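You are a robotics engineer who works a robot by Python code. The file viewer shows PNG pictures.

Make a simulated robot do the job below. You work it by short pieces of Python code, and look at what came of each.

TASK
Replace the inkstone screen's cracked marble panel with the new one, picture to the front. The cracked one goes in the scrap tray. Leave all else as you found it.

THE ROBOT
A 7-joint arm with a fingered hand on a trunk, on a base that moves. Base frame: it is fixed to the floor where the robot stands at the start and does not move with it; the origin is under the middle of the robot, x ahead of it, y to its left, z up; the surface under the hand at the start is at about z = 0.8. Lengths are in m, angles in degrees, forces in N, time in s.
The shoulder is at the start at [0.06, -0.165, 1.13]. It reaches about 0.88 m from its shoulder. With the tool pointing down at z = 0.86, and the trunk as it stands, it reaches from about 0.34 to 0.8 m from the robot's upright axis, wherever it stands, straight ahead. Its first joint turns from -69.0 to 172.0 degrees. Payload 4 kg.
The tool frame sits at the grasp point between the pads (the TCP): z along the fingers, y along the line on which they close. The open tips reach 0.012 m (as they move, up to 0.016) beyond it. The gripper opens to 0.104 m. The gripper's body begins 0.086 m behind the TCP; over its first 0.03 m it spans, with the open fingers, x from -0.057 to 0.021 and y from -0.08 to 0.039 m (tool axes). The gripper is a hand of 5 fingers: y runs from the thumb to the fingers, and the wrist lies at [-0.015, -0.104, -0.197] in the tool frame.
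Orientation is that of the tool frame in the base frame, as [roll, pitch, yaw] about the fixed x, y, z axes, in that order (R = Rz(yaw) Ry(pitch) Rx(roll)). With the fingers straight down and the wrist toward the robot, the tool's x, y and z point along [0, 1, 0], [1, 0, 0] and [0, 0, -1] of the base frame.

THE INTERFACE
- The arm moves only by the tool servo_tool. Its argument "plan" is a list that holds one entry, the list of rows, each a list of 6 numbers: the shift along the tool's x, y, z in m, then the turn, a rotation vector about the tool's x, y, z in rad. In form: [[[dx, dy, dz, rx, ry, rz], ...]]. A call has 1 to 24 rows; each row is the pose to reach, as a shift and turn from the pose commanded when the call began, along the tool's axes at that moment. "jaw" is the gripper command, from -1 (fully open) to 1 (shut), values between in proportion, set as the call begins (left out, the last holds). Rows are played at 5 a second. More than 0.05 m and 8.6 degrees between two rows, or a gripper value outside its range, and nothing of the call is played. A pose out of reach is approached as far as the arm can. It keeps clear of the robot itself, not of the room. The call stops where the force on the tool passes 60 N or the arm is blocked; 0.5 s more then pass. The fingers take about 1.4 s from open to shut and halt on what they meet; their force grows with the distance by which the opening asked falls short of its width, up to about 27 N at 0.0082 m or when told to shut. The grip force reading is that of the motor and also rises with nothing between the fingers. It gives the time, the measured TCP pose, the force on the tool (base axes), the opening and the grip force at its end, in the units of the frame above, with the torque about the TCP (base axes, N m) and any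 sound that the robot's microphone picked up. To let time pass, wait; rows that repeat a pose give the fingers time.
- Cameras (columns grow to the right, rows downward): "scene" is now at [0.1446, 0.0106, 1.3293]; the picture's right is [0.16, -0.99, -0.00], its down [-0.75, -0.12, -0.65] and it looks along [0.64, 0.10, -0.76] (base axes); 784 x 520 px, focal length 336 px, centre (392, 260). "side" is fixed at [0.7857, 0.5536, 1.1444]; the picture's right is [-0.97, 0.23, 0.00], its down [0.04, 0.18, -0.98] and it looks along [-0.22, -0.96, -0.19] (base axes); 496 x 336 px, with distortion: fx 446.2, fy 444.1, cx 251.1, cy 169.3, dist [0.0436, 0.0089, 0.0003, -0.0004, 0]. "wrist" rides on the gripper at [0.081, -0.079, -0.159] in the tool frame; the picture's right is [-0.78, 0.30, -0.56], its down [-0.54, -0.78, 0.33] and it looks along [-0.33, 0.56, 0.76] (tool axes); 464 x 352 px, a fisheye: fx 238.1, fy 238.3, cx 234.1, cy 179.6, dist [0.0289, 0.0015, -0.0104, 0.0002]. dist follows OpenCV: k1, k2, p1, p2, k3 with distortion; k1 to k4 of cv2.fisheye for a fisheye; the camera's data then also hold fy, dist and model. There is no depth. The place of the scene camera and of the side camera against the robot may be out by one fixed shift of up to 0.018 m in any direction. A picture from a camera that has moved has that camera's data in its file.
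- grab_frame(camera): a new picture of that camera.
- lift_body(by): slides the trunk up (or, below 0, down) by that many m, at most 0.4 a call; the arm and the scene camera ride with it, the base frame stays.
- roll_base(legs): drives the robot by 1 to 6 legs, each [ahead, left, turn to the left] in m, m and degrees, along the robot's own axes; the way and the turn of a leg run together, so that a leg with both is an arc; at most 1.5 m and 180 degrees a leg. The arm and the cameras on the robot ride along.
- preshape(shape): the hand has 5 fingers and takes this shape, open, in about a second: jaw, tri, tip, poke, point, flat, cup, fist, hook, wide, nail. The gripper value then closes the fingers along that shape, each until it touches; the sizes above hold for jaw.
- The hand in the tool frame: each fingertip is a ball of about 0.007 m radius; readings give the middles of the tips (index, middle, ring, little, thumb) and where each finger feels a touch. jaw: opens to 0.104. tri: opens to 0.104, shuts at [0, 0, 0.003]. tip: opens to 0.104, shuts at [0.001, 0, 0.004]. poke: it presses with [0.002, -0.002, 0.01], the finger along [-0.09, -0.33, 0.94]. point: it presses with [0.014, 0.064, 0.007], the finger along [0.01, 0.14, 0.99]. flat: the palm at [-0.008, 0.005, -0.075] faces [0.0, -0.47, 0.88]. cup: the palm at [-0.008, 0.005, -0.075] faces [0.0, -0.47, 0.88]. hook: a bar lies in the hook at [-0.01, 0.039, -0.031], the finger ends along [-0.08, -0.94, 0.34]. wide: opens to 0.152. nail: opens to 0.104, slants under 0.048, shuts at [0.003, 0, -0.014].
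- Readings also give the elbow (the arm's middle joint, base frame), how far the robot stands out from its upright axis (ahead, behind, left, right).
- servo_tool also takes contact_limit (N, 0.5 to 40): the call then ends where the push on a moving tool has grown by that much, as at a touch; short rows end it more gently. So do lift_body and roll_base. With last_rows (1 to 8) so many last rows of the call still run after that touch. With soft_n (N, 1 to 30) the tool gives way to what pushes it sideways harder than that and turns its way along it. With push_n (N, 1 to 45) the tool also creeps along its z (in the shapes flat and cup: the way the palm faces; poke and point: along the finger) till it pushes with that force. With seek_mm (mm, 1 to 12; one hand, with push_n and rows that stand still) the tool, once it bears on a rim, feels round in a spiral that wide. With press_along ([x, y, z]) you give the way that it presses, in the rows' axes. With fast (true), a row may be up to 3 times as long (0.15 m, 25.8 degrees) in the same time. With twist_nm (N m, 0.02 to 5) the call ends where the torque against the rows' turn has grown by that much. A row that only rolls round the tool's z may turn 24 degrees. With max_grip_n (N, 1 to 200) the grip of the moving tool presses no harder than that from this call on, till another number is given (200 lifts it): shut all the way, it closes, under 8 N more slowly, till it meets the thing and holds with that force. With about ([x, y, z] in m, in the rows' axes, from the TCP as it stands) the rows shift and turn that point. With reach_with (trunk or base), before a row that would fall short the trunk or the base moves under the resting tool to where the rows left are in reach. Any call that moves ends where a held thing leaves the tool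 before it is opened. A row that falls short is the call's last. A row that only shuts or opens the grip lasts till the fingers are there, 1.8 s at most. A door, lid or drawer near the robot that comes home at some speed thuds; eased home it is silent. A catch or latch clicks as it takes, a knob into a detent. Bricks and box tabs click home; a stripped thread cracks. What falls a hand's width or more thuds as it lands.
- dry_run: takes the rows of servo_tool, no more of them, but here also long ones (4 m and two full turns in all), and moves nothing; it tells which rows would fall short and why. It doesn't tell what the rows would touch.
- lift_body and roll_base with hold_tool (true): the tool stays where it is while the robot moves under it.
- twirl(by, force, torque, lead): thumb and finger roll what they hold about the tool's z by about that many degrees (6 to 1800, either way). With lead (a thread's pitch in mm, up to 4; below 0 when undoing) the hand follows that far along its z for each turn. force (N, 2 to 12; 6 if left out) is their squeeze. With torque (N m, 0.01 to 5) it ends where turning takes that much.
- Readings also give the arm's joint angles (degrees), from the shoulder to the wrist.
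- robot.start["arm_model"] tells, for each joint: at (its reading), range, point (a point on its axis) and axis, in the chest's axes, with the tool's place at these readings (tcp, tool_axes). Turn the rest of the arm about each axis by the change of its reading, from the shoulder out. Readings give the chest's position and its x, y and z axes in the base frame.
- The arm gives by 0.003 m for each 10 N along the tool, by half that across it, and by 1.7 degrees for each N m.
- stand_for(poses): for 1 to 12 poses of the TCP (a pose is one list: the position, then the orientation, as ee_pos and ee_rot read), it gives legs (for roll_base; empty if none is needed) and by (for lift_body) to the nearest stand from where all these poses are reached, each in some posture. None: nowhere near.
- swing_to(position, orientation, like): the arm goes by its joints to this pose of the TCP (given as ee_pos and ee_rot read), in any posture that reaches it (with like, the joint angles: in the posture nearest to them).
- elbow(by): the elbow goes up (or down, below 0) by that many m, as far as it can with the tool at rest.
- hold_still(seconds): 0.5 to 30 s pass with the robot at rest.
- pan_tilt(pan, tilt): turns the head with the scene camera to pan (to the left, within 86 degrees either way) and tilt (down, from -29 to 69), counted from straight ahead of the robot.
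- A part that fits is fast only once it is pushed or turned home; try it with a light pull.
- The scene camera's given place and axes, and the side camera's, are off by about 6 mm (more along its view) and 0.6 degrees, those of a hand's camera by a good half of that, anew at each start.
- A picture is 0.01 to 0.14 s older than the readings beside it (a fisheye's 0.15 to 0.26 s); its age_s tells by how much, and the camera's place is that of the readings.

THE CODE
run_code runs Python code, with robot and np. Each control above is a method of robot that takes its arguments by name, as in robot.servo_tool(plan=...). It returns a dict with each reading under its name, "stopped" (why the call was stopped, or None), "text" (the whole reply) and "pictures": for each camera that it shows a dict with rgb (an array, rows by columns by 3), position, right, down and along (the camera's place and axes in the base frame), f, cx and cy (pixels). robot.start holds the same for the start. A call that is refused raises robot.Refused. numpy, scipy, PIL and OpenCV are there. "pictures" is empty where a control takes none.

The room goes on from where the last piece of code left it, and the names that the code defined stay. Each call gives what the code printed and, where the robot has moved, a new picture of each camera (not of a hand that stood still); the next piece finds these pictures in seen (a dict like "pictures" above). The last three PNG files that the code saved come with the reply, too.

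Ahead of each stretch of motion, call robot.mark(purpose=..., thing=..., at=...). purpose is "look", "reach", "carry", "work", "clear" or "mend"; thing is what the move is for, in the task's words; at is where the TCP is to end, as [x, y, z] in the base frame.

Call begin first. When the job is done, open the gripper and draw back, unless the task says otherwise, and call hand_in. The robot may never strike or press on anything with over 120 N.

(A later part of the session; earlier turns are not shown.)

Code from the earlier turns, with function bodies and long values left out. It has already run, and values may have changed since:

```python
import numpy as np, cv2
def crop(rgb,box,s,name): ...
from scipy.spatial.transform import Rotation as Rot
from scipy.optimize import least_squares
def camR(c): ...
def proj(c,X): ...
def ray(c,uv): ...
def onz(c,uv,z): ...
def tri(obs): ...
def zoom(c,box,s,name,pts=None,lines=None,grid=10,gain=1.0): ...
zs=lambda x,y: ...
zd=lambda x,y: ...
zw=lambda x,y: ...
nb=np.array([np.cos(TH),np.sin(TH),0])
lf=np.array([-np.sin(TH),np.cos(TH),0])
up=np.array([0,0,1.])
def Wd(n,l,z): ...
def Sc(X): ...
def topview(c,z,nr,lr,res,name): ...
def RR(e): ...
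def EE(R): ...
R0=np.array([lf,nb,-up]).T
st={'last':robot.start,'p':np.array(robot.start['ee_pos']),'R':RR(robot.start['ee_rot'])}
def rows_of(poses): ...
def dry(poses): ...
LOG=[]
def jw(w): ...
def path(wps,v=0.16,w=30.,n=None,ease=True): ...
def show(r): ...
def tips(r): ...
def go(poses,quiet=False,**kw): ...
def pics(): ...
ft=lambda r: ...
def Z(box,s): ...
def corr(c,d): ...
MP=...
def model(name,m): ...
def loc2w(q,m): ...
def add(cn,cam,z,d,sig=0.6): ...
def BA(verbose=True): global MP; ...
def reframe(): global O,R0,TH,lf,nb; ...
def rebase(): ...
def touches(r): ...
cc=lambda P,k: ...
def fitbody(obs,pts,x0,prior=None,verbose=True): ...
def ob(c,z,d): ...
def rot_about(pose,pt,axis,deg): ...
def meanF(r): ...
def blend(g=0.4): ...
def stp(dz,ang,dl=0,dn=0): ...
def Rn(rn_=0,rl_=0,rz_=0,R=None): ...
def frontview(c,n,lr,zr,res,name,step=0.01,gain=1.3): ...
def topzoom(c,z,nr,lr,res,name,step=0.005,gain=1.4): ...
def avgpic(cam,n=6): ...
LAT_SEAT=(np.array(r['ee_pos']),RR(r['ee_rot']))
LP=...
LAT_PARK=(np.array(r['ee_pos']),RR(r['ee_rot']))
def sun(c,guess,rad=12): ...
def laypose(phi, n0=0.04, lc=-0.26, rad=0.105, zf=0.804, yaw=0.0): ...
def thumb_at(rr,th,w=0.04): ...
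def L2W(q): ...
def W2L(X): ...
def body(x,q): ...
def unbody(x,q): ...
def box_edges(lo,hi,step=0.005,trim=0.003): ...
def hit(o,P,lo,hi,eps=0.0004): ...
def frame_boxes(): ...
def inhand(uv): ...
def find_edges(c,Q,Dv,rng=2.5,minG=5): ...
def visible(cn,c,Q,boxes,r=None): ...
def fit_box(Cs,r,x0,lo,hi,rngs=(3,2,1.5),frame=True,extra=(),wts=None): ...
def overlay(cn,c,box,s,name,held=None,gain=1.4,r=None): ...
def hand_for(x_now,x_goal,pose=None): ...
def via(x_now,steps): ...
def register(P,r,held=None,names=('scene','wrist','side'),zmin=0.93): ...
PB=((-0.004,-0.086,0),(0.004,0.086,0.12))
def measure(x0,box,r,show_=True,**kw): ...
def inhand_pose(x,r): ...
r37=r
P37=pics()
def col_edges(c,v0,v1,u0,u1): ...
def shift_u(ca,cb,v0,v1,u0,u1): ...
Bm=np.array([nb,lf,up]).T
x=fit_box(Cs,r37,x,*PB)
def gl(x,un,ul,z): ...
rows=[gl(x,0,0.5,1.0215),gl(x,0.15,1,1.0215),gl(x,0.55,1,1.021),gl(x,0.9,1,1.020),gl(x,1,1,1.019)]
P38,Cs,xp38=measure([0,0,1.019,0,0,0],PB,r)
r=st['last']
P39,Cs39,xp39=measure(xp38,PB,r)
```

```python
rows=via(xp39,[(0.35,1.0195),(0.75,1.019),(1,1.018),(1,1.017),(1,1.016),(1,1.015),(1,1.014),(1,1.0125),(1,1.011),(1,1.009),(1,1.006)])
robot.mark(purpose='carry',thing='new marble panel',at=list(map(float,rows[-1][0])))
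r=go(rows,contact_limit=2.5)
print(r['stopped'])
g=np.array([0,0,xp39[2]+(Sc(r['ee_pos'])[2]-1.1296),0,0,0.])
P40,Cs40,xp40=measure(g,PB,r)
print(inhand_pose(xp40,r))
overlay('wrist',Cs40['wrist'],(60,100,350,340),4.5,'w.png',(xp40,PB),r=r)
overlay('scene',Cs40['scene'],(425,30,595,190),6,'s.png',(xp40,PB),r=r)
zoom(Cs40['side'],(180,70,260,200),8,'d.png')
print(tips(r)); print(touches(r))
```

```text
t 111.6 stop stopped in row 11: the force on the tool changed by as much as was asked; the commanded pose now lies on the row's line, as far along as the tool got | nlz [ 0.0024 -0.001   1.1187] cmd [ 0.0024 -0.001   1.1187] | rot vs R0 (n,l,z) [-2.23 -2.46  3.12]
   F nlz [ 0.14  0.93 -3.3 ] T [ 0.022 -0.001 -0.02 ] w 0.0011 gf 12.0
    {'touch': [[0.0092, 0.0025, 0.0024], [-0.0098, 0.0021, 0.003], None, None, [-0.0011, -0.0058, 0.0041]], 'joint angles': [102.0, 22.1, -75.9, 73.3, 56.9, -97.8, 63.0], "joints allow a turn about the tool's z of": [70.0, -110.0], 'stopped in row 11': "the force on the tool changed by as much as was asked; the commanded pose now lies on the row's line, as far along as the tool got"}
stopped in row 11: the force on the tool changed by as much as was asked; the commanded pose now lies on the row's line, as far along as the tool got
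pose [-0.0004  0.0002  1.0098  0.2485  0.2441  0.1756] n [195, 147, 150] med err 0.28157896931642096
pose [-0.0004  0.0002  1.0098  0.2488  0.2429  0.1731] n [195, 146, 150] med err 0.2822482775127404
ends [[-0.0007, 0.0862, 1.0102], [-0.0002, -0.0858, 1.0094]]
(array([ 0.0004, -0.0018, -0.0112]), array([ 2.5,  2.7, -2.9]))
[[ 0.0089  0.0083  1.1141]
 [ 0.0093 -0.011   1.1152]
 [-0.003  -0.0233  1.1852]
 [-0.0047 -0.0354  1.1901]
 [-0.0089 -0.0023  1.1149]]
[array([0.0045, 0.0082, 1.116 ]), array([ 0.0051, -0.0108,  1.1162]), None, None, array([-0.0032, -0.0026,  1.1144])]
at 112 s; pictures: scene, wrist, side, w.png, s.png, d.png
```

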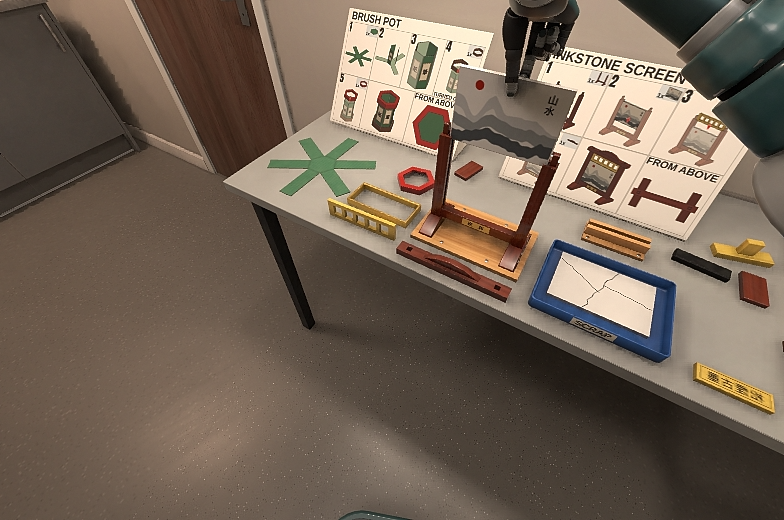

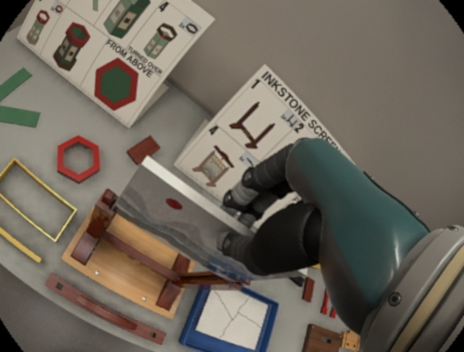

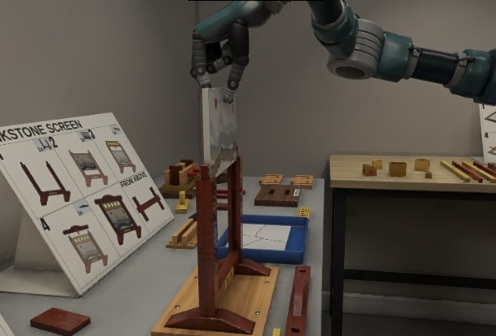

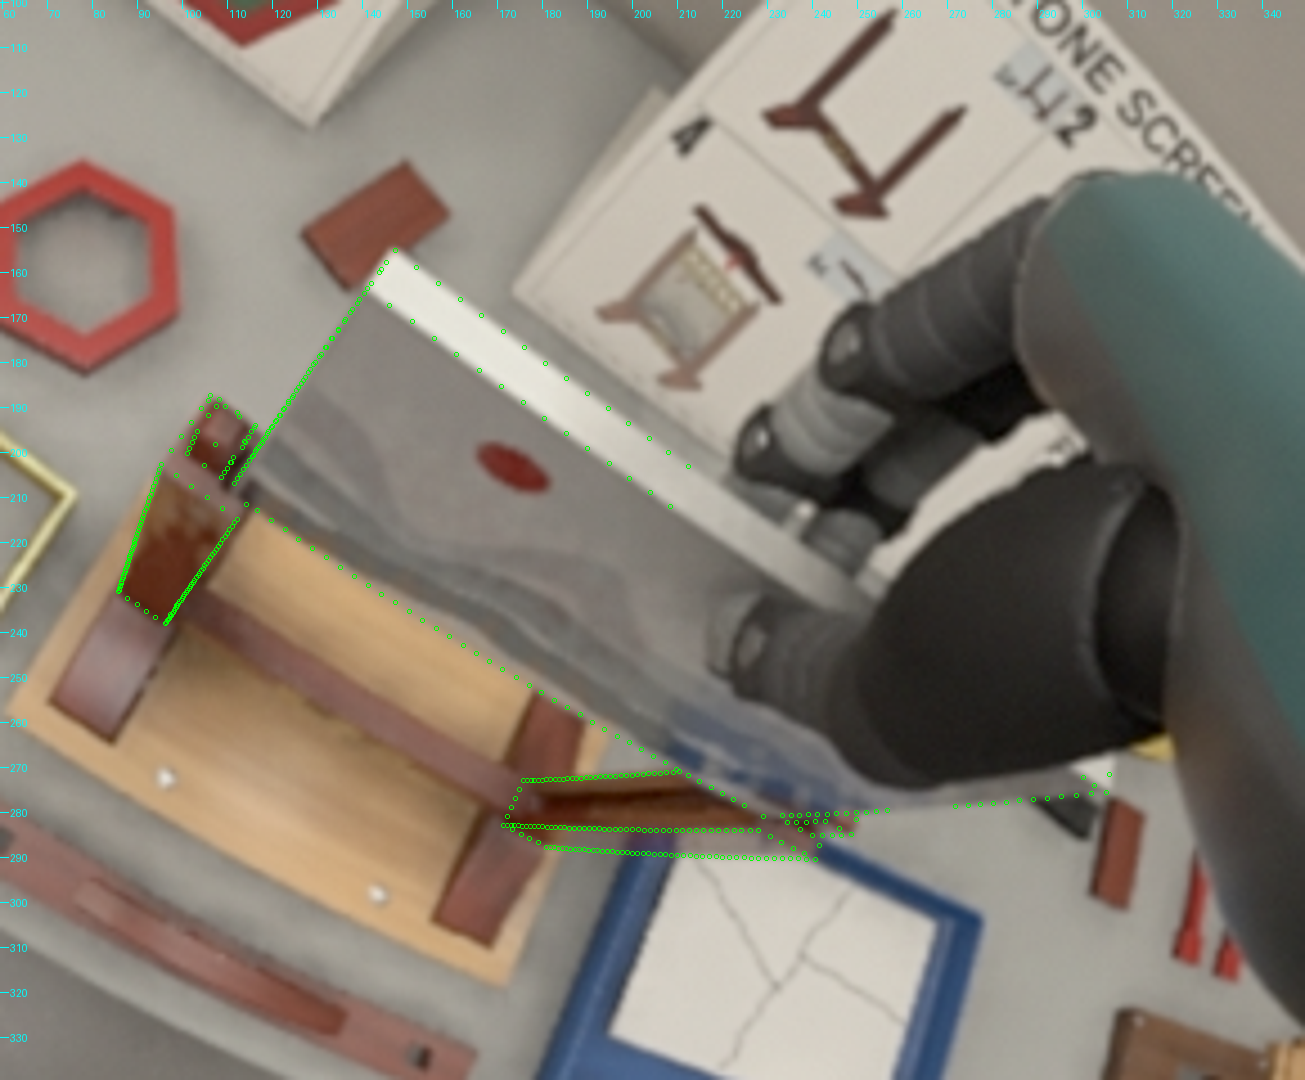

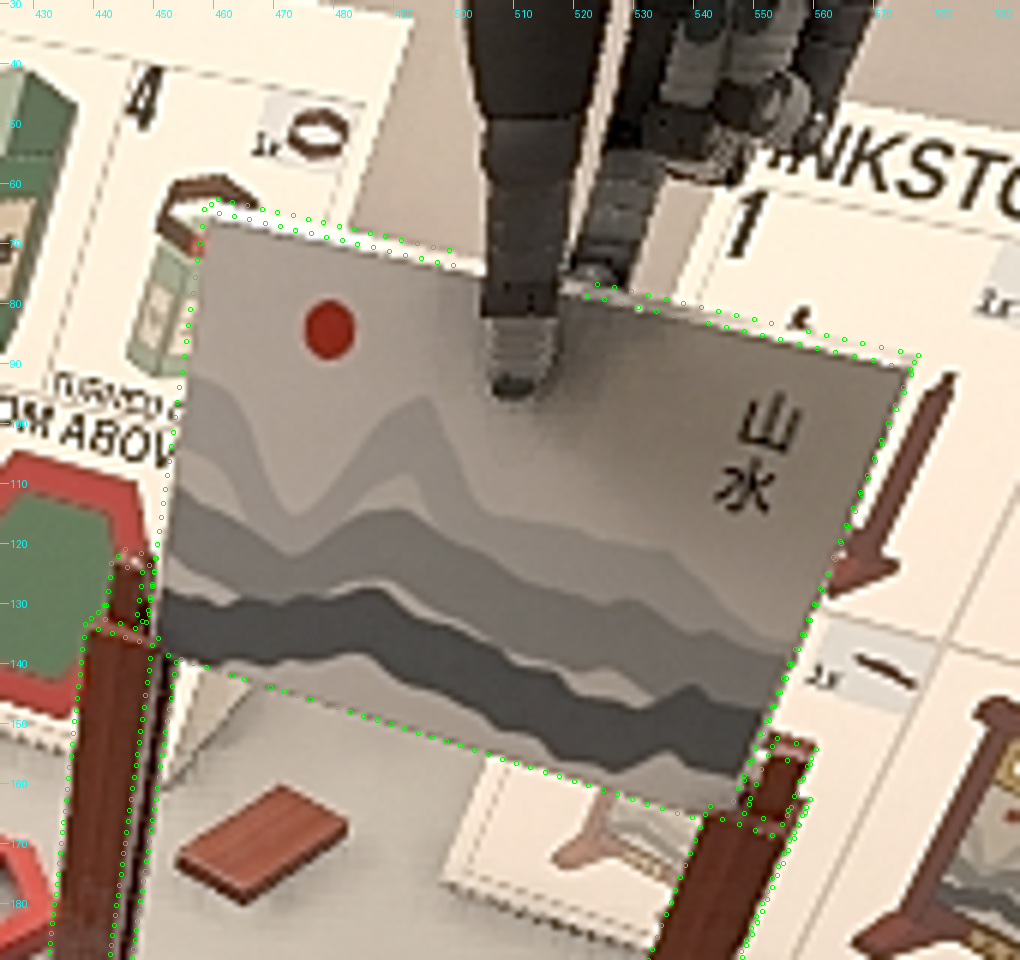

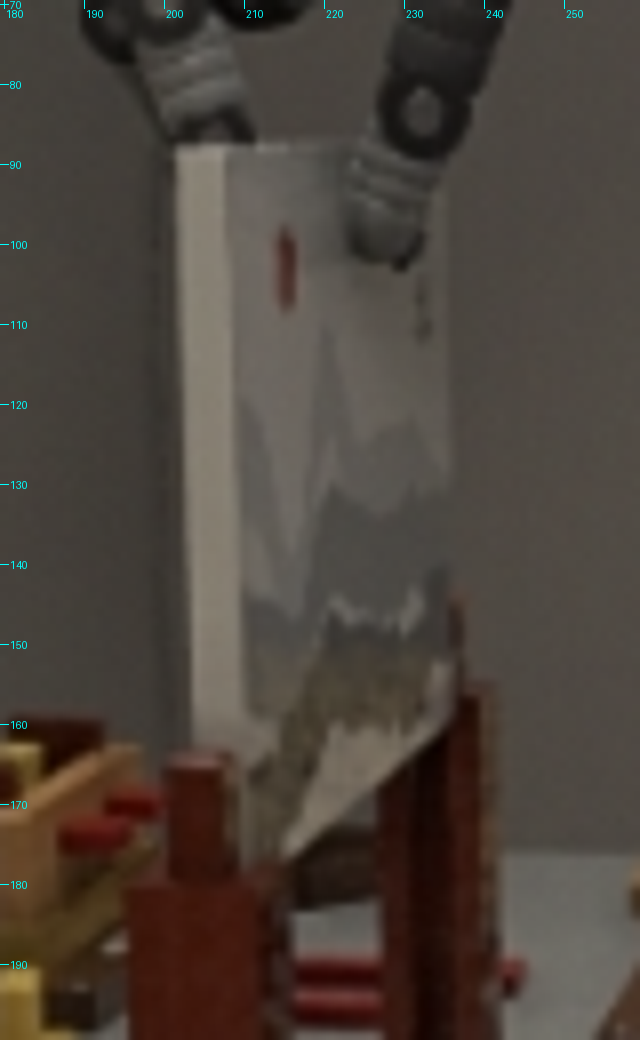

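```python
g=np.array([0.0002,0,0,0,0,-0.2])
rows=[]
for u,z in [(0.6,1.009),(1,1.0075),(1,1.0055),(1,1.003),(1,1.0),(1,0.996),(1,0.991),(1,0.986),(1,0.981),(1,0.976),(1,0.971)]:
    gg=xp40*(1-u)+g*u; gg[2]=z; rows.append(hand_for(xp40,gg))
robot.mark(purpose='carry',thing='new marble panel',at=list(map(float,rows[-1][0])))
r=go(rows,contact_limit=4)
g=np.array([0,0,xp40[2]+(Sc(r['ee_pos'])[2]-1.1187),0,0,0.])
P41,Cs41,xp41=measure(g,PB,r)
print(inhand_pose(xp41,r))
overlay('wrist',Cs41['wrist'],(60,100,350,340),4,'w.png',(xp41,PB),r=r)
overlay('scene',Cs41['scene'],(425,50,595,210),6,'s.png',(xp41,PB),r=r)
zoom(Cs41['side'],(180,90,260,220),7,'d.png')
```

```text
t 114.3 stop None | nlz [0.003  0.0003 1.0795] cmd [ 0.0025 -0.0008  1.0799] | rot vs R0 (n,l,z) [-2.34 -2.36  3.12]
   F nlz [ 0.1   1.02 -4.5 ] T [ 0.021 -0.024 -0.01 ] w 0.0005 gf 11.2
    {'touch': [[0.0088, 0.0029, 0.0028], [-0.0091, 0.0015, 0.004], None, None, [-0.0013, -0.0059, 0.0036]], 'joint angles': [98.0, 23.5, -76.7, 76.9, 54.8, -96.1, 65.8], "joints allow a turn about the tool's z of": [70.0, -110.0]}
pose [ 0.0008  0.0005  0.9692  0.0766 -0.7269  0.3566] n [160, 86, 118] med err 0.23462934594932752
pose [ 0.0008  0.0005  0.9692  0.0844 -0.7317  0.3613] n [160, 86, 118] med err 0.23202428170937806
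ends [[0.0002, 0.0865, 0.9693], [0.0013, -0.0855, 0.9691]]
(array([-0.0002, -0.0034, -0.0098]), array([ 2.4,  1.6, -2.8]))
at 114 s; pictures: scene, wrist, side, w.png, s.png, d.png
```

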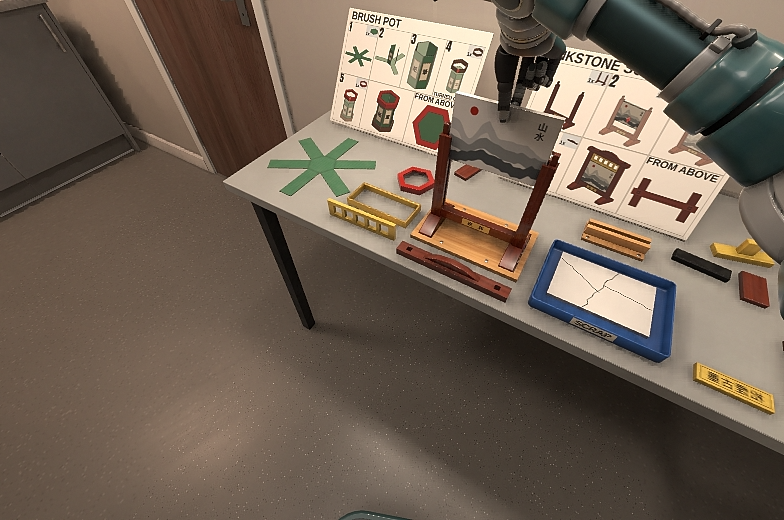

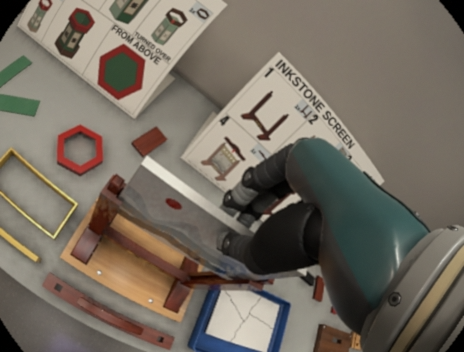

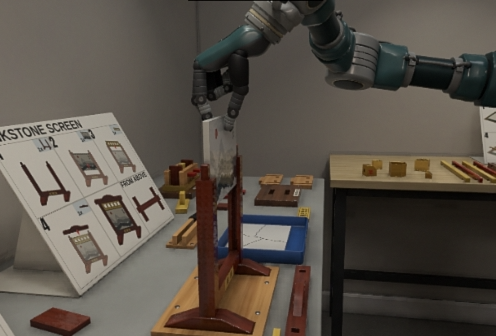

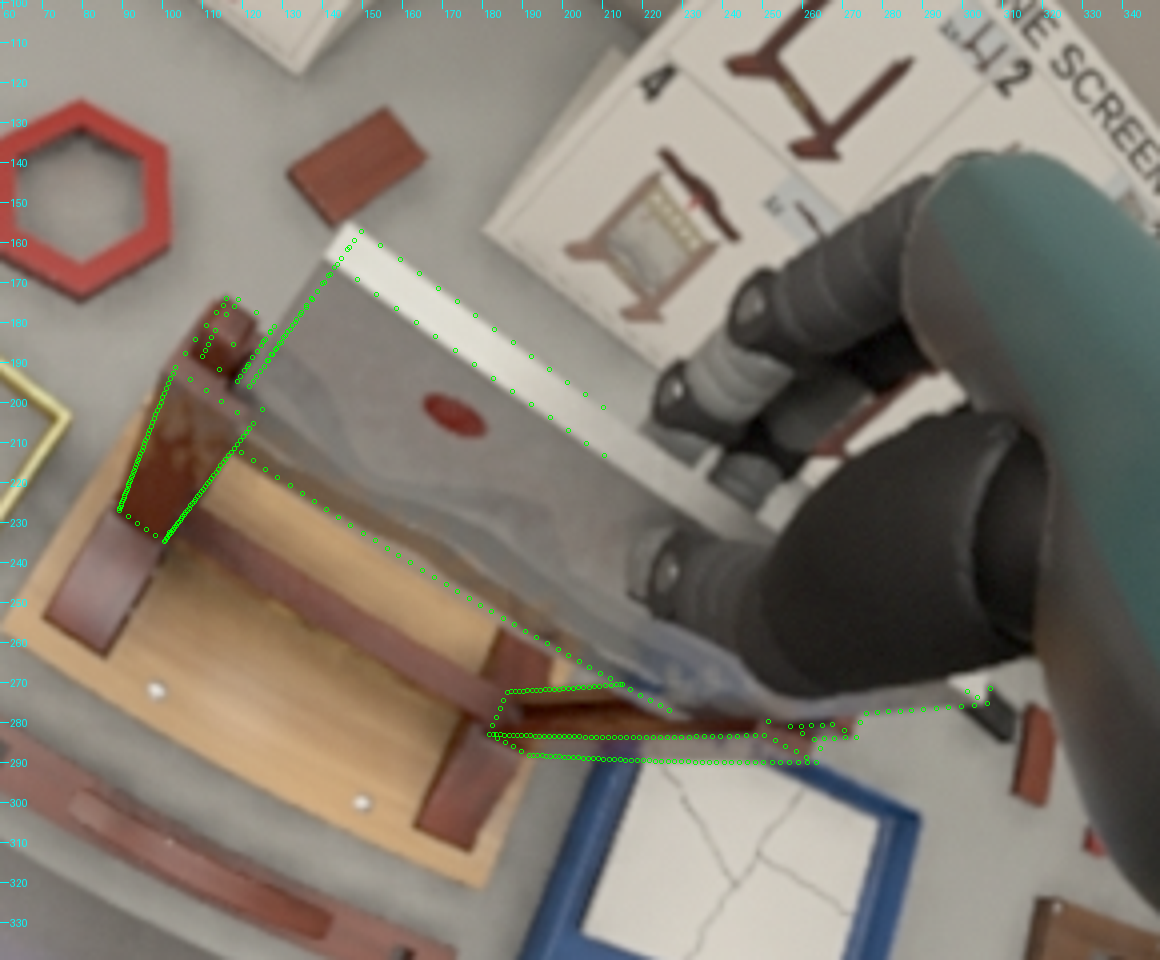

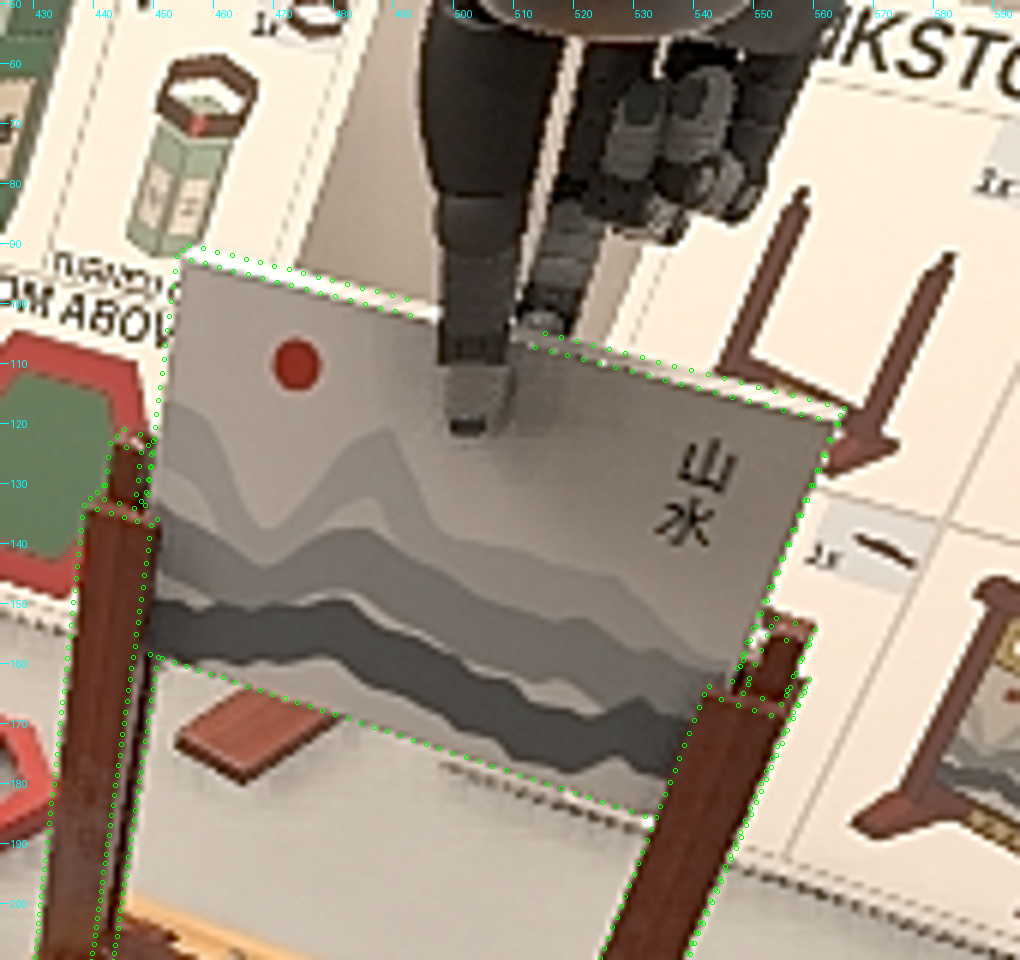

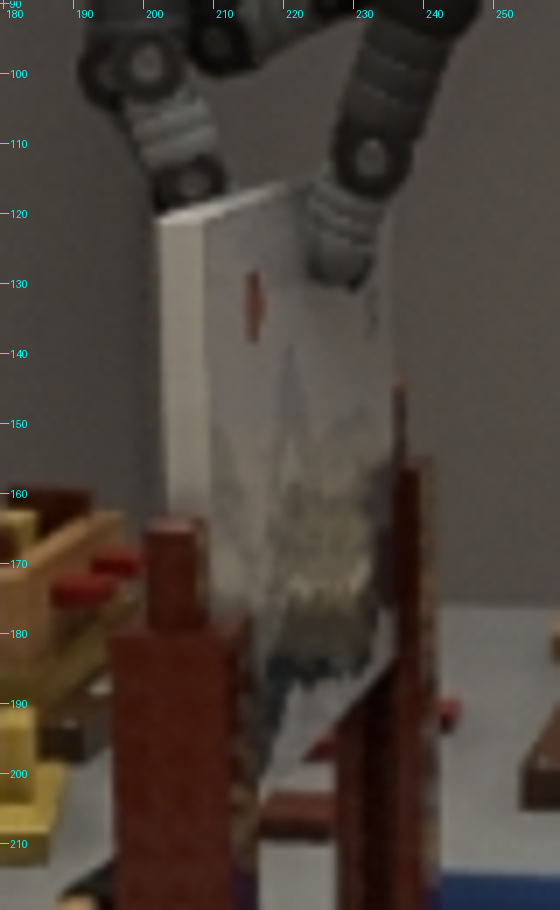

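```python
p0=st['p'].copy(); Rc=st['R'].copy()
dz=np.r_[np.linspace(0,0.111,17)[1:],0.111+np.array([0.003,0.005,0.0065,0.008,0.0095,0.011,0.0125])]
rows=[(p0-up*d,Rc) for d in dz]
robot.mark(purpose='carry',thing='new marble panel',at=list(map(float,rows[-1][0])))
r=go(rows,contact_limit=5)
g=np.array([0,0,0.9705+(Sc(r['ee_pos'])[2]-1.0795),0,0,0.])
P42,Cs42,xp42=measure(g,PB,r)
print(inhand_pose(xp42,r)); print(r.get('sound'))
overlay('wrist',Cs42['wrist'],(60,100,350,340),4,'w.png',(xp42,PB),r=r)
overlay('scene',Cs42['scene'],(410,110,580,270),6,'s.png',(xp42,PB),r=r)
zoom(Cs42['side'],(170,140,280,330),6,'d.png')
```

```text
t 120.8 stop stopped in row 23: the force on the tool changed by as much as was asked; the commanded pose now lies on the row's line, as far along as the tool got | nlz [ 0.0026 -0.0006  0.9602] cmd [ 0.0026 -0.0006  0.9602] | rot vs R0 (n,l,z) [-2.23 -2.46  3.12]
   F nlz [-0.45  1.55 -2.3 ] T [-0.02 -0.03 -0.01] w 0.0003 gf 12.5
    {'touch': [[0.0082, 0.0016, 0.003], [-0.0086, 0.0016, 0.0043], None, None, [-0.0011, -0.0054, 0.0042]], 'joint angles': [88.0, 26.3, -81.3, 82.5, 48.5, -88.7, 73.0], "joints allow a turn about the tool's z of": [80.0, -120.0], 'stopped in row 23': "the force on the tool changed by as much as was asked; the commanded pose now lies on the row's line, as far along as the tool got"}
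pose [ 0.0005  0.0007  0.8502 -0.2175  0.0394  0.071 ] n [103, 65, 54] med err 0.18314695582371665
pose [ 0.0005  0.0017  0.8502 -0.218   0.0461  0.0788] n [104, 66, 55] med err 0.18649855053225864
ends [[0.0004, 0.0877, 0.8498], [0.0006, -0.0843, 0.8505]]
(array([ 0.0024, -0.0015, -0.0101]), array([ 2. ,  2.5, -3. ]))
None
at 121 s; pictures: scene, wrist, side, w.png, s.png, d.png
```

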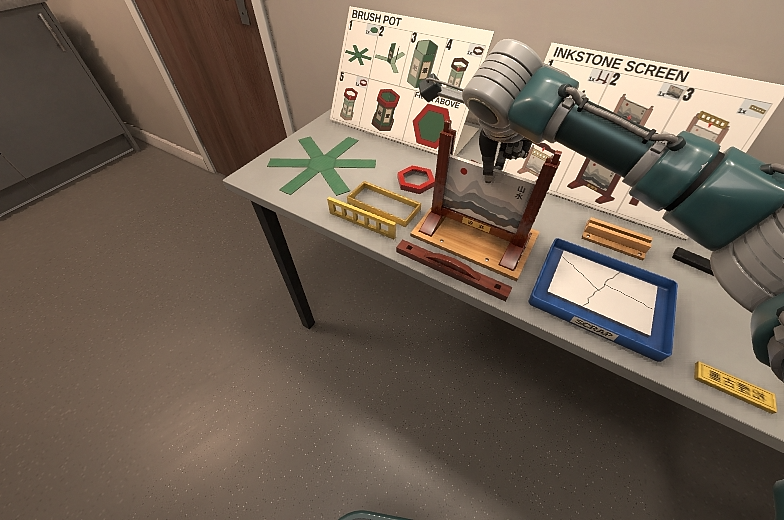

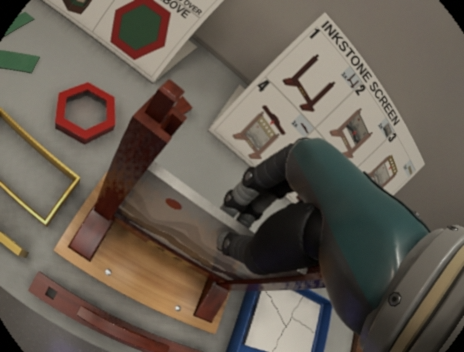

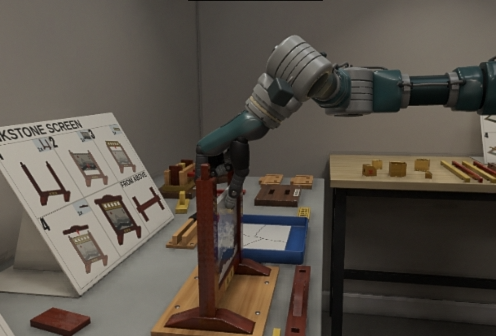

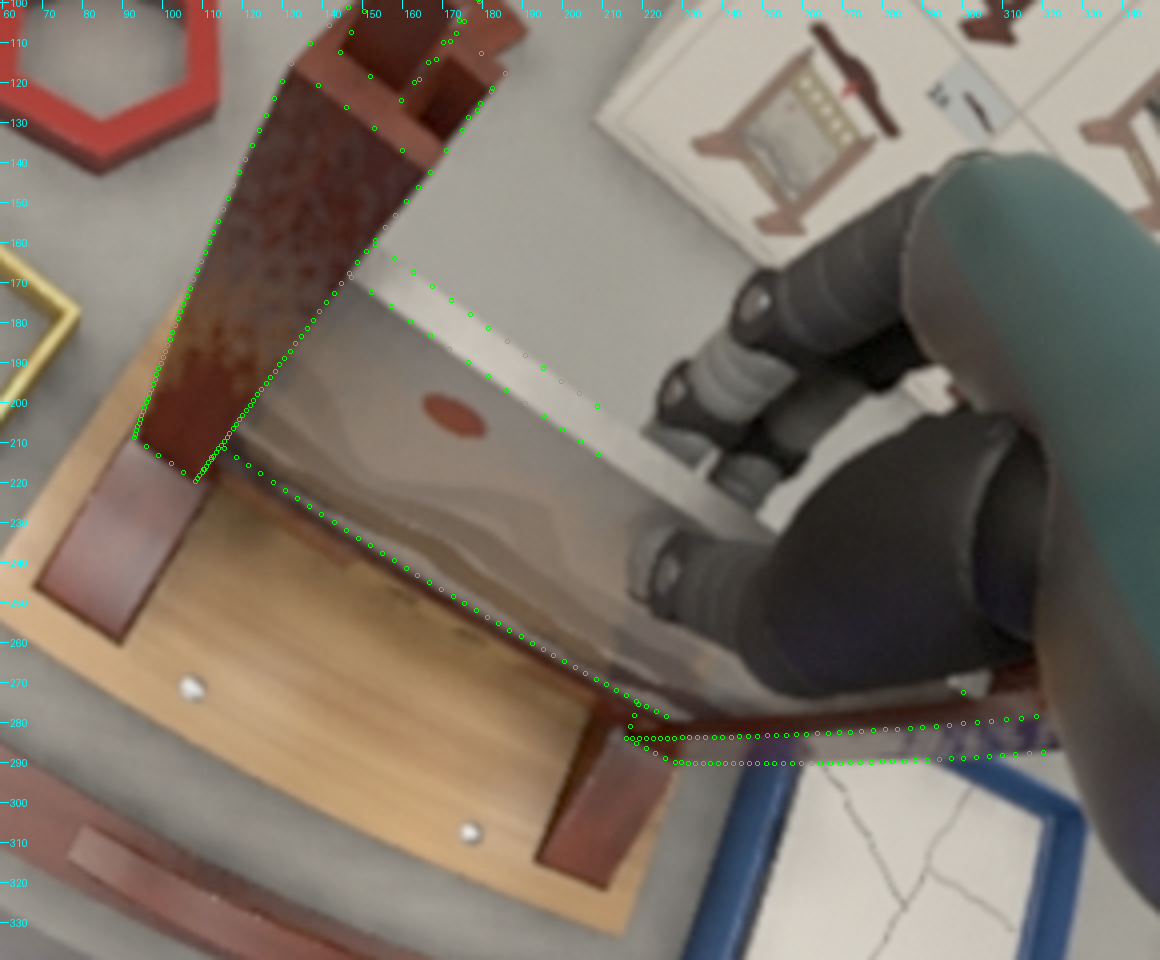

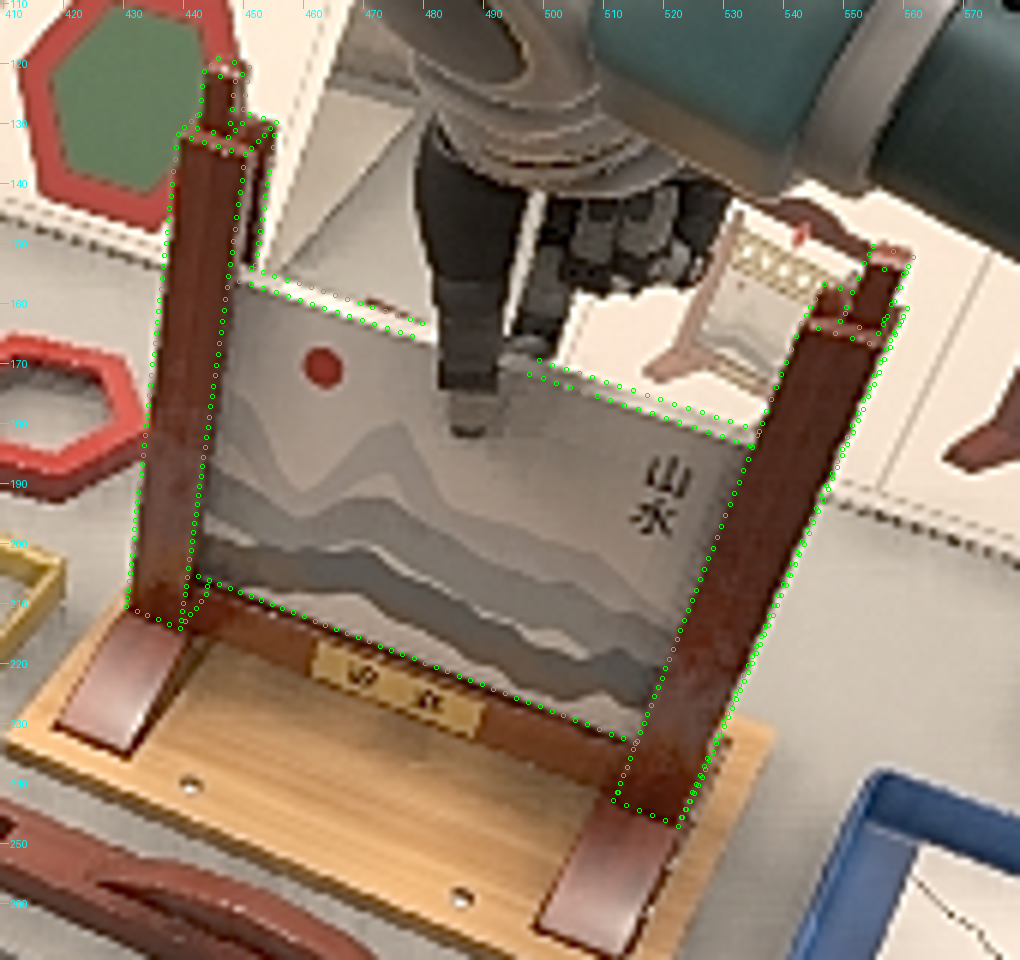

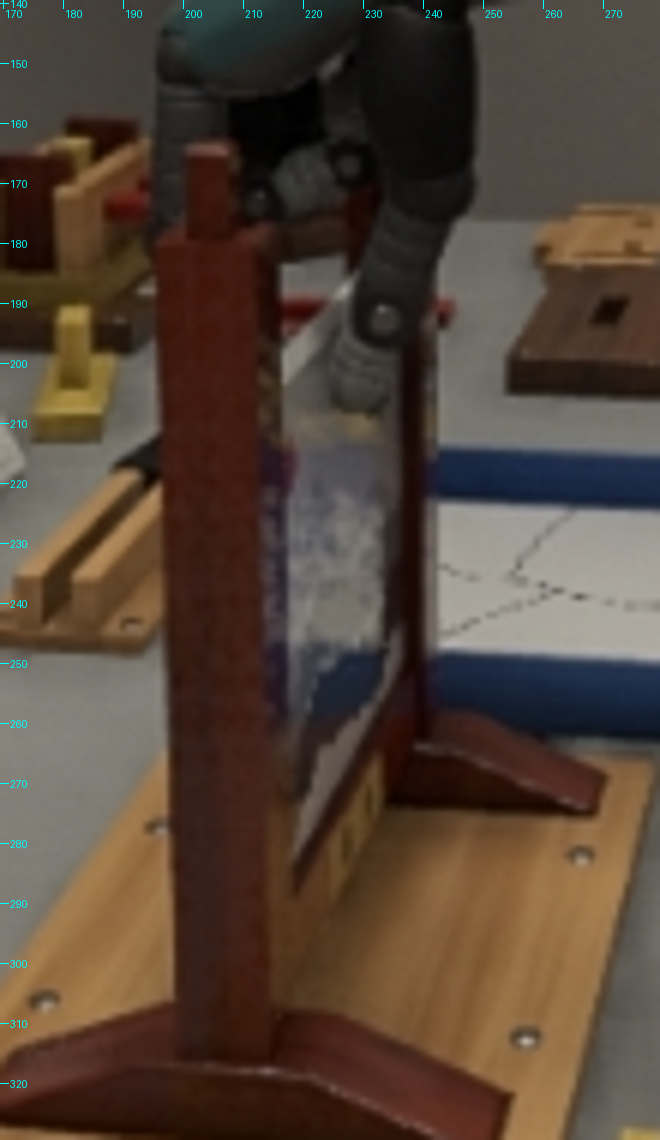

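```python
print(Sc(LAT_PARK[0]), Rot.from_matrix(Bm.T@LAT_PARK[1]@R0.T@Bm).as_rotvec(degrees=True))
print(Sc(LAT_SEAT[0]), Rot.from_matrix(Bm.T@LAT_SEAT[1]@R0.T@Bm).as_rotvec(degrees=True))
LB=((-0.004,-0.0865,0),(0.004,0.0865,0.044))
xl=np.r_[Sc(LAT_PARK[0])[:2],0.80,0,0,0]
for nm,PPx,Csx in (('a',P42,Cs42),('b',P39,Cs39)):
    c=cc(PPx,'scene')
    zoom(c,(315,175,425,255),10,nm+'.png',pts=L2W(body(xl,box_edges(*LB,0.008,0.0)[:,:3])))
c=cc(P39,'wrist')
zoom(c,(0,150,110,310),7,'c.png',pts=L2W(body(xl,box_edges(*LB,0.008,0.0)[:,:3])))
print(LP)
```

```text
[-0.1031  0.2291  0.8416] [0.1    0.0004 0.4692]
[-0.0019  0.0014  1.0123] [-0.2016  0.3992  0.4685]
{'FL': (-0.004, 0.0865, 0.044), 'BL': (0.004, 0.0865, 0.044), 'FR': (-0.004, -0.0865, 0.044), 'BR': (0.004, -0.0865, 0.044), 'FLb': (-0.004, 0.0865, 0), 'BLb': (0.004, 0.0865, 0), 'FRb': (-0.004, -0.0865, 0), 'BRb': (0.004, -0.0865, 0)}
at 121 s; pictures: a.png, b.png, c.png
```

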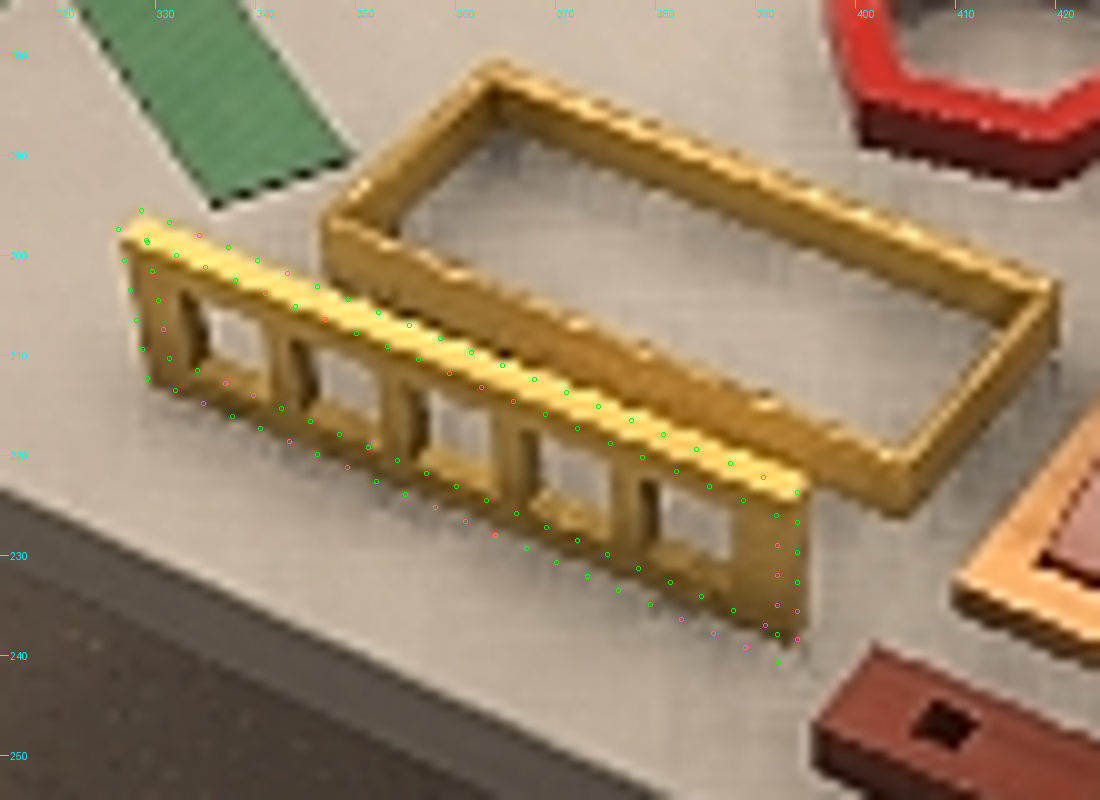

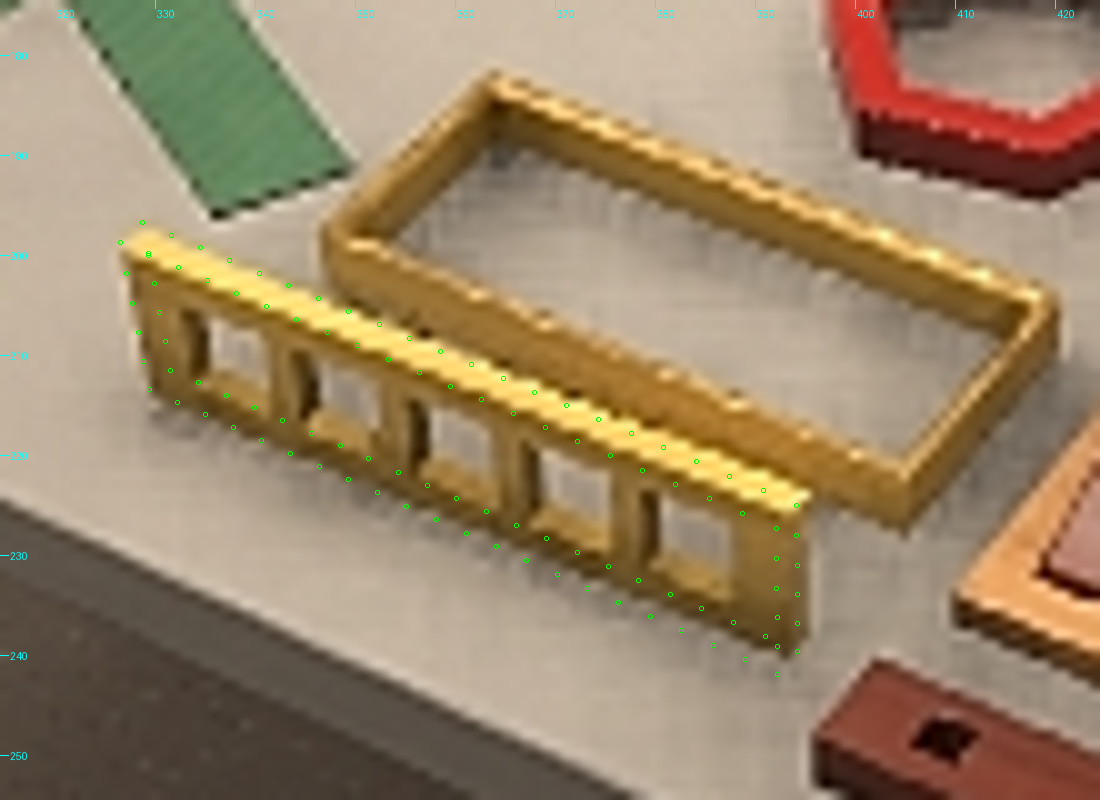

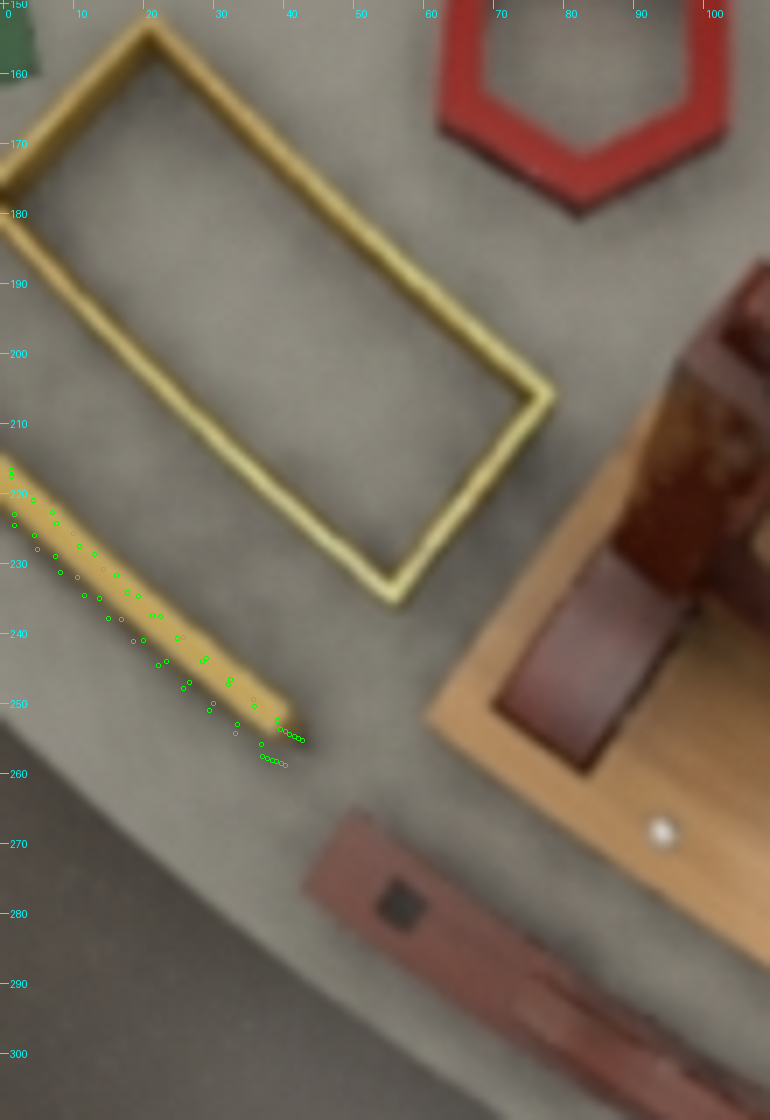

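```python
LB=((-0.004,-0.0865,0),(0.004,0.0865,0.044))
xl0=np.array([-0.101,0.229,0.80,0,0,2.3])
def fit_table(cams,x0,box,rngs=(3,2,1.5),z=0.80,zfree=0.001):
    E=box_edges(*box,0.004,0.003); x=np.array(x0,float)
    for rng in rngs:
        data=[]
        for cn,c,r_ in cams:
            Q=body(x,E[:,:3]); Dv=Rot.from_rotvec(x[3:6],degrees=True).apply(E[:,3:])
            v=visible(cn,c,Q,[(x,box)],r_)
            if v.sum()<3: continue
            ok,m,nr,w=find_edges(c,Q[v],Dv[v],rng); data.append((c,E[v][ok,:3],m[ok],nr[ok],w[ok]))
        s=least_squares(lambda x:np.r_[np.concatenate([((proj(c,L2W(body(x,q)))-m)*nr).sum(1)*w/0.4 for c,q,m,nr,w in data]),(x[2]-z)/zfree*3,x[3:5]*10],x,x_scale=[1e-3]*3+[.5]*3,loss='cauchy'); x=s.x
    print('pose',x,'n',[len(d[1]) for d in data],'med err',np.median(np.abs(s.fun))*0.4)
    return x
rl=st['last']
xa=fit_table([('scene',cc(P42,'scene'),rl)],xl0,LB,zfree=1e-4)
xb=fit_table([('scene',cc(P39,'scene'),LOG[-4])],xl0,LB,zfree=1e-4)
xc=fit_table([('wrist',cc(P42,'wrist'),rl),('wrist',cc(P41,'wrist'),LOG[-2]),('wrist',cc(P39,'wrist'),LOG[-4])],xl0,LB,zfree=1e-4)
zoom(cc(P42,'scene'),(315,175,425,255),10,'a.png',pts=L2W(body(xa,box_edges(*LB,0.008,0.0)[:,:3])))
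# fingertip offsets when the lattice was held
for rr in LOG:
    p=Sc(rr['ee_pos'])
    if p[1]>0.2 or (rr.get('gripper_force',0)>9 and rr.get('gripper_force',0)<11): print(rr['t'],p.round(4),rr['gripper_width'],rr['gripper_force'],rr.get('touch'))
```

```text
pose [-0.1016  0.2282  0.8    -0.5797 -0.0043  1.5992] n [153] med err 0.0690325269046715
pose [-0.1016  0.2282  0.8    -0.513  -0.0197  1.6621] n [155] med err 0.07583889575041444
pose [-0.1005  0.2294  0.8    -0.0116  0.0059  0.5289] n [38, 40, 70] med err 0.4629175625541946
40.9 [-0.0019  0.0014  1.0123] 0.0034 9.9 [[0.0086, 0.0048, 0.0038], [-0.0083, 0.0057, 0.0038], None, None, [0.0007, -0.0037, 0.0032]]
44.3 [-0.0008  0.0029  1.0835] 0.0029 10.4 [[0.0083, 0.0037, 0.0038], [-0.0091, 0.0048, 0.0039], None, None, [-0.0001, -0.0034, 0.0032]]
48.6 [-0.1023  0.2298  0.8529] 0.0024 10.1 [[0.0077, 0.0046, 0.0039], [-0.0092, 0.0039, 0.0024], None, None, [0.0001, -0.0034, 0.0028]]
50.3 [-0.1031  0.2291  0.8416] 0.0024 10.4 [[0.0082, 0.0038, 0.0041], [-0.0088, 0.0036, 0.0029], None, None, [0.0002, -0.0038, 0.0029]]
52.1 [-0.1021  0.2298  0.8413] 0.0345 0.0 None
at 121 s; pictures: a.png
```

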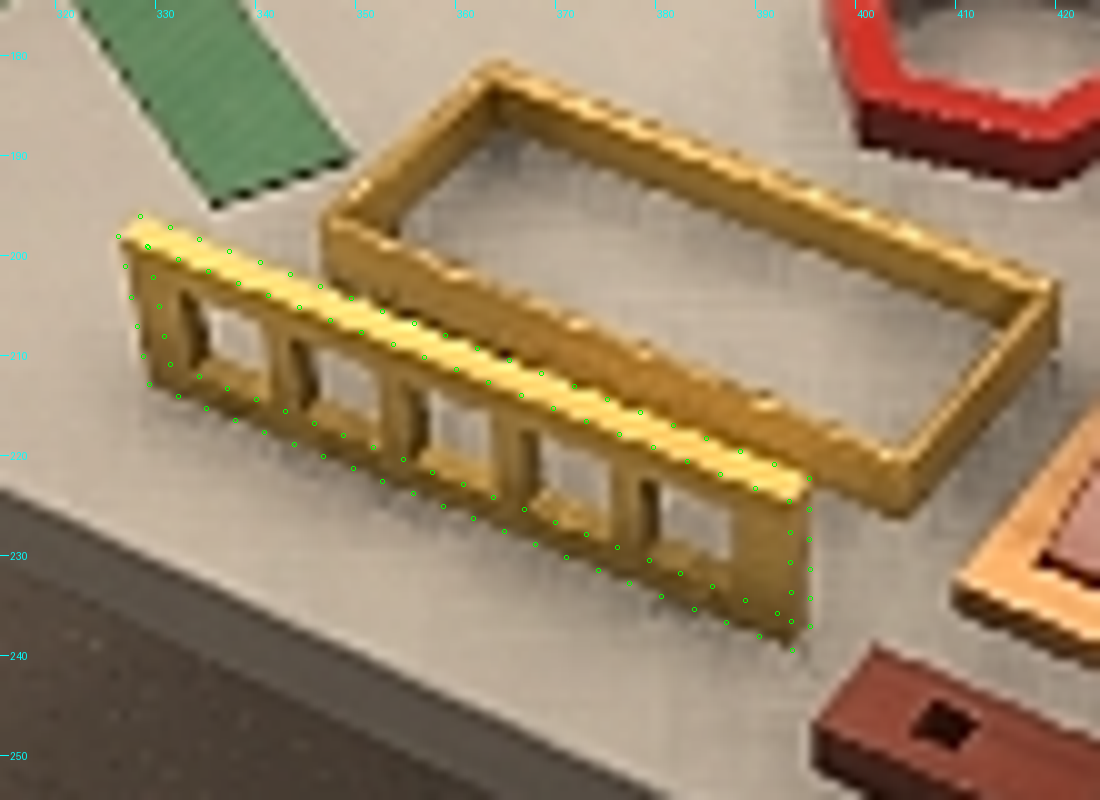

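```python
robot.mark(purpose='clear',thing='new marble panel',at=list(map(float,Wd(0.0,0.0,1.0))))
r=go([(st['p'].copy(),st['R'].copy())],jaw=jw(0.030))
print(tips(r))
Rl=Rn(0,0,0.8)
wps=[(Wd(0.002,0,0.985),st['R']),(Wd(-0.008,0.002,1.003),Rn(-1.5,-1.5,2.5)),(Wd(-0.075,0.015,1.003),Rn(-0.7,-0.7,1.5)),(Wd(-0.10,0.13,0.96),Rl),(Wd(-0.102,0.224,0.89),Rl),(Wd(-0.102,0.229,0.866),Rl)]
rows=path(wps,v=0.15)
print(len(rows)); print(np.array([Sc(p) for p,_ in rows]).round(3))
robot.mark(purpose='reach',thing='lattice',at=list(map(float,rows[-1][0])))
r=go(rows)
P43=pics()
xa=fit_table([('scene',cc(P43,'scene'),r)],xa,LB,zfree=1e-4)
xw=fit_table([('wrist',cc(P43,'wrist'),r)],xa,LB,zfree=1e-4)
zoom(cc(P43,'wrist'),(110,130,340,340),5,'w.png',pts=L2W(body(xw,box_edges(*LB,0.008,0.0)[:,:3])))
zoom(cc(P43,'scene'),(310,140,580,270),5,'s.png')
print(tips(r))
```

```text
t 122.5 stop None | nlz [ 0.0023 -0.0007  0.9604] cmd [ 0.0026 -0.0006  0.9602] | rot vs R0 (n,l,z) [-2.23 -2.46  3.12]
   F nlz [ 0.36 -0.83  0.2 ] T [ 0.013 -0.005  0.02 ] w 0.0304 gf 0.0
    {'mean force': [0.17, 0.3, 0.02], 'joint angles': [87.9, 26.2, -81.3, 82.4, 48.4, -88.7, 73.1], "joints allow a turn about the tool's z of": [80.0, -120.0]}
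[[ 0.024   0.0088  0.9569]
 [ 0.0249 -0.0075  0.9577]
 [-0.0056 -0.0242  1.0172]
 [-0.0063 -0.0351  1.024 ]
 [-0.0202 -0.0021  0.9565]]
17
[[ 0.003 -0.001  0.966]
 [ 0.002 -0.     0.978]
 [-0.003  0.001  0.998]
 [-0.023  0.004  1.003]
 [-0.057  0.009  1.003]
 [-0.077  0.017  1.003]
 [-0.086  0.035  0.998]
 [-0.093  0.064  0.988]
 [-0.097  0.095  0.976]
 [-0.1    0.125  0.963]
 [-0.101  0.15   0.95 ]
 [-0.101  0.178  0.935]
 [-0.102  0.203  0.917]
 [-0.102  0.219  0.899]
 [-0.102  0.226  0.884]
 [-0.102  0.228  0.872]
 [-0.102  0.229  0.866]]
t 127.1 stop None | nlz [-0.0999  0.2297  0.8646] cmd [-0.102  0.229  0.866] | rot vs R0 (n,l,z) [-0.2  -0.1   0.77]
   F nlz [ 0.27  0.88 -0.3 ] T [ 0.033  0.025 -0.02 ] w 0.0304 gf 0.1
    {'joint angles': [83.8, -14.5, -90.0, 42.8, 47.6, -81.4, 84.0], "joints allow a turn about the tool's z of": [10.0, -100.0]}
pose [-0.1015  0.2279  0.8    -0.2992  0.001   1.889 ] n [133] med err 0.09076247178420976
pose [-0.1039  0.2281  0.8    -0.0152  0.0128  2.1277] n [85] med err 0.05913200623071438
[[-0.0779  0.2385  0.8605]
 [-0.0777  0.2221  0.8608]
 [-0.1062  0.2047  0.9203]
 [-0.1076  0.1932  0.9262]
 [-0.1226  0.2294  0.8616]]
at 127 s; pictures: scene, wrist, side, w.png, s.png
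```

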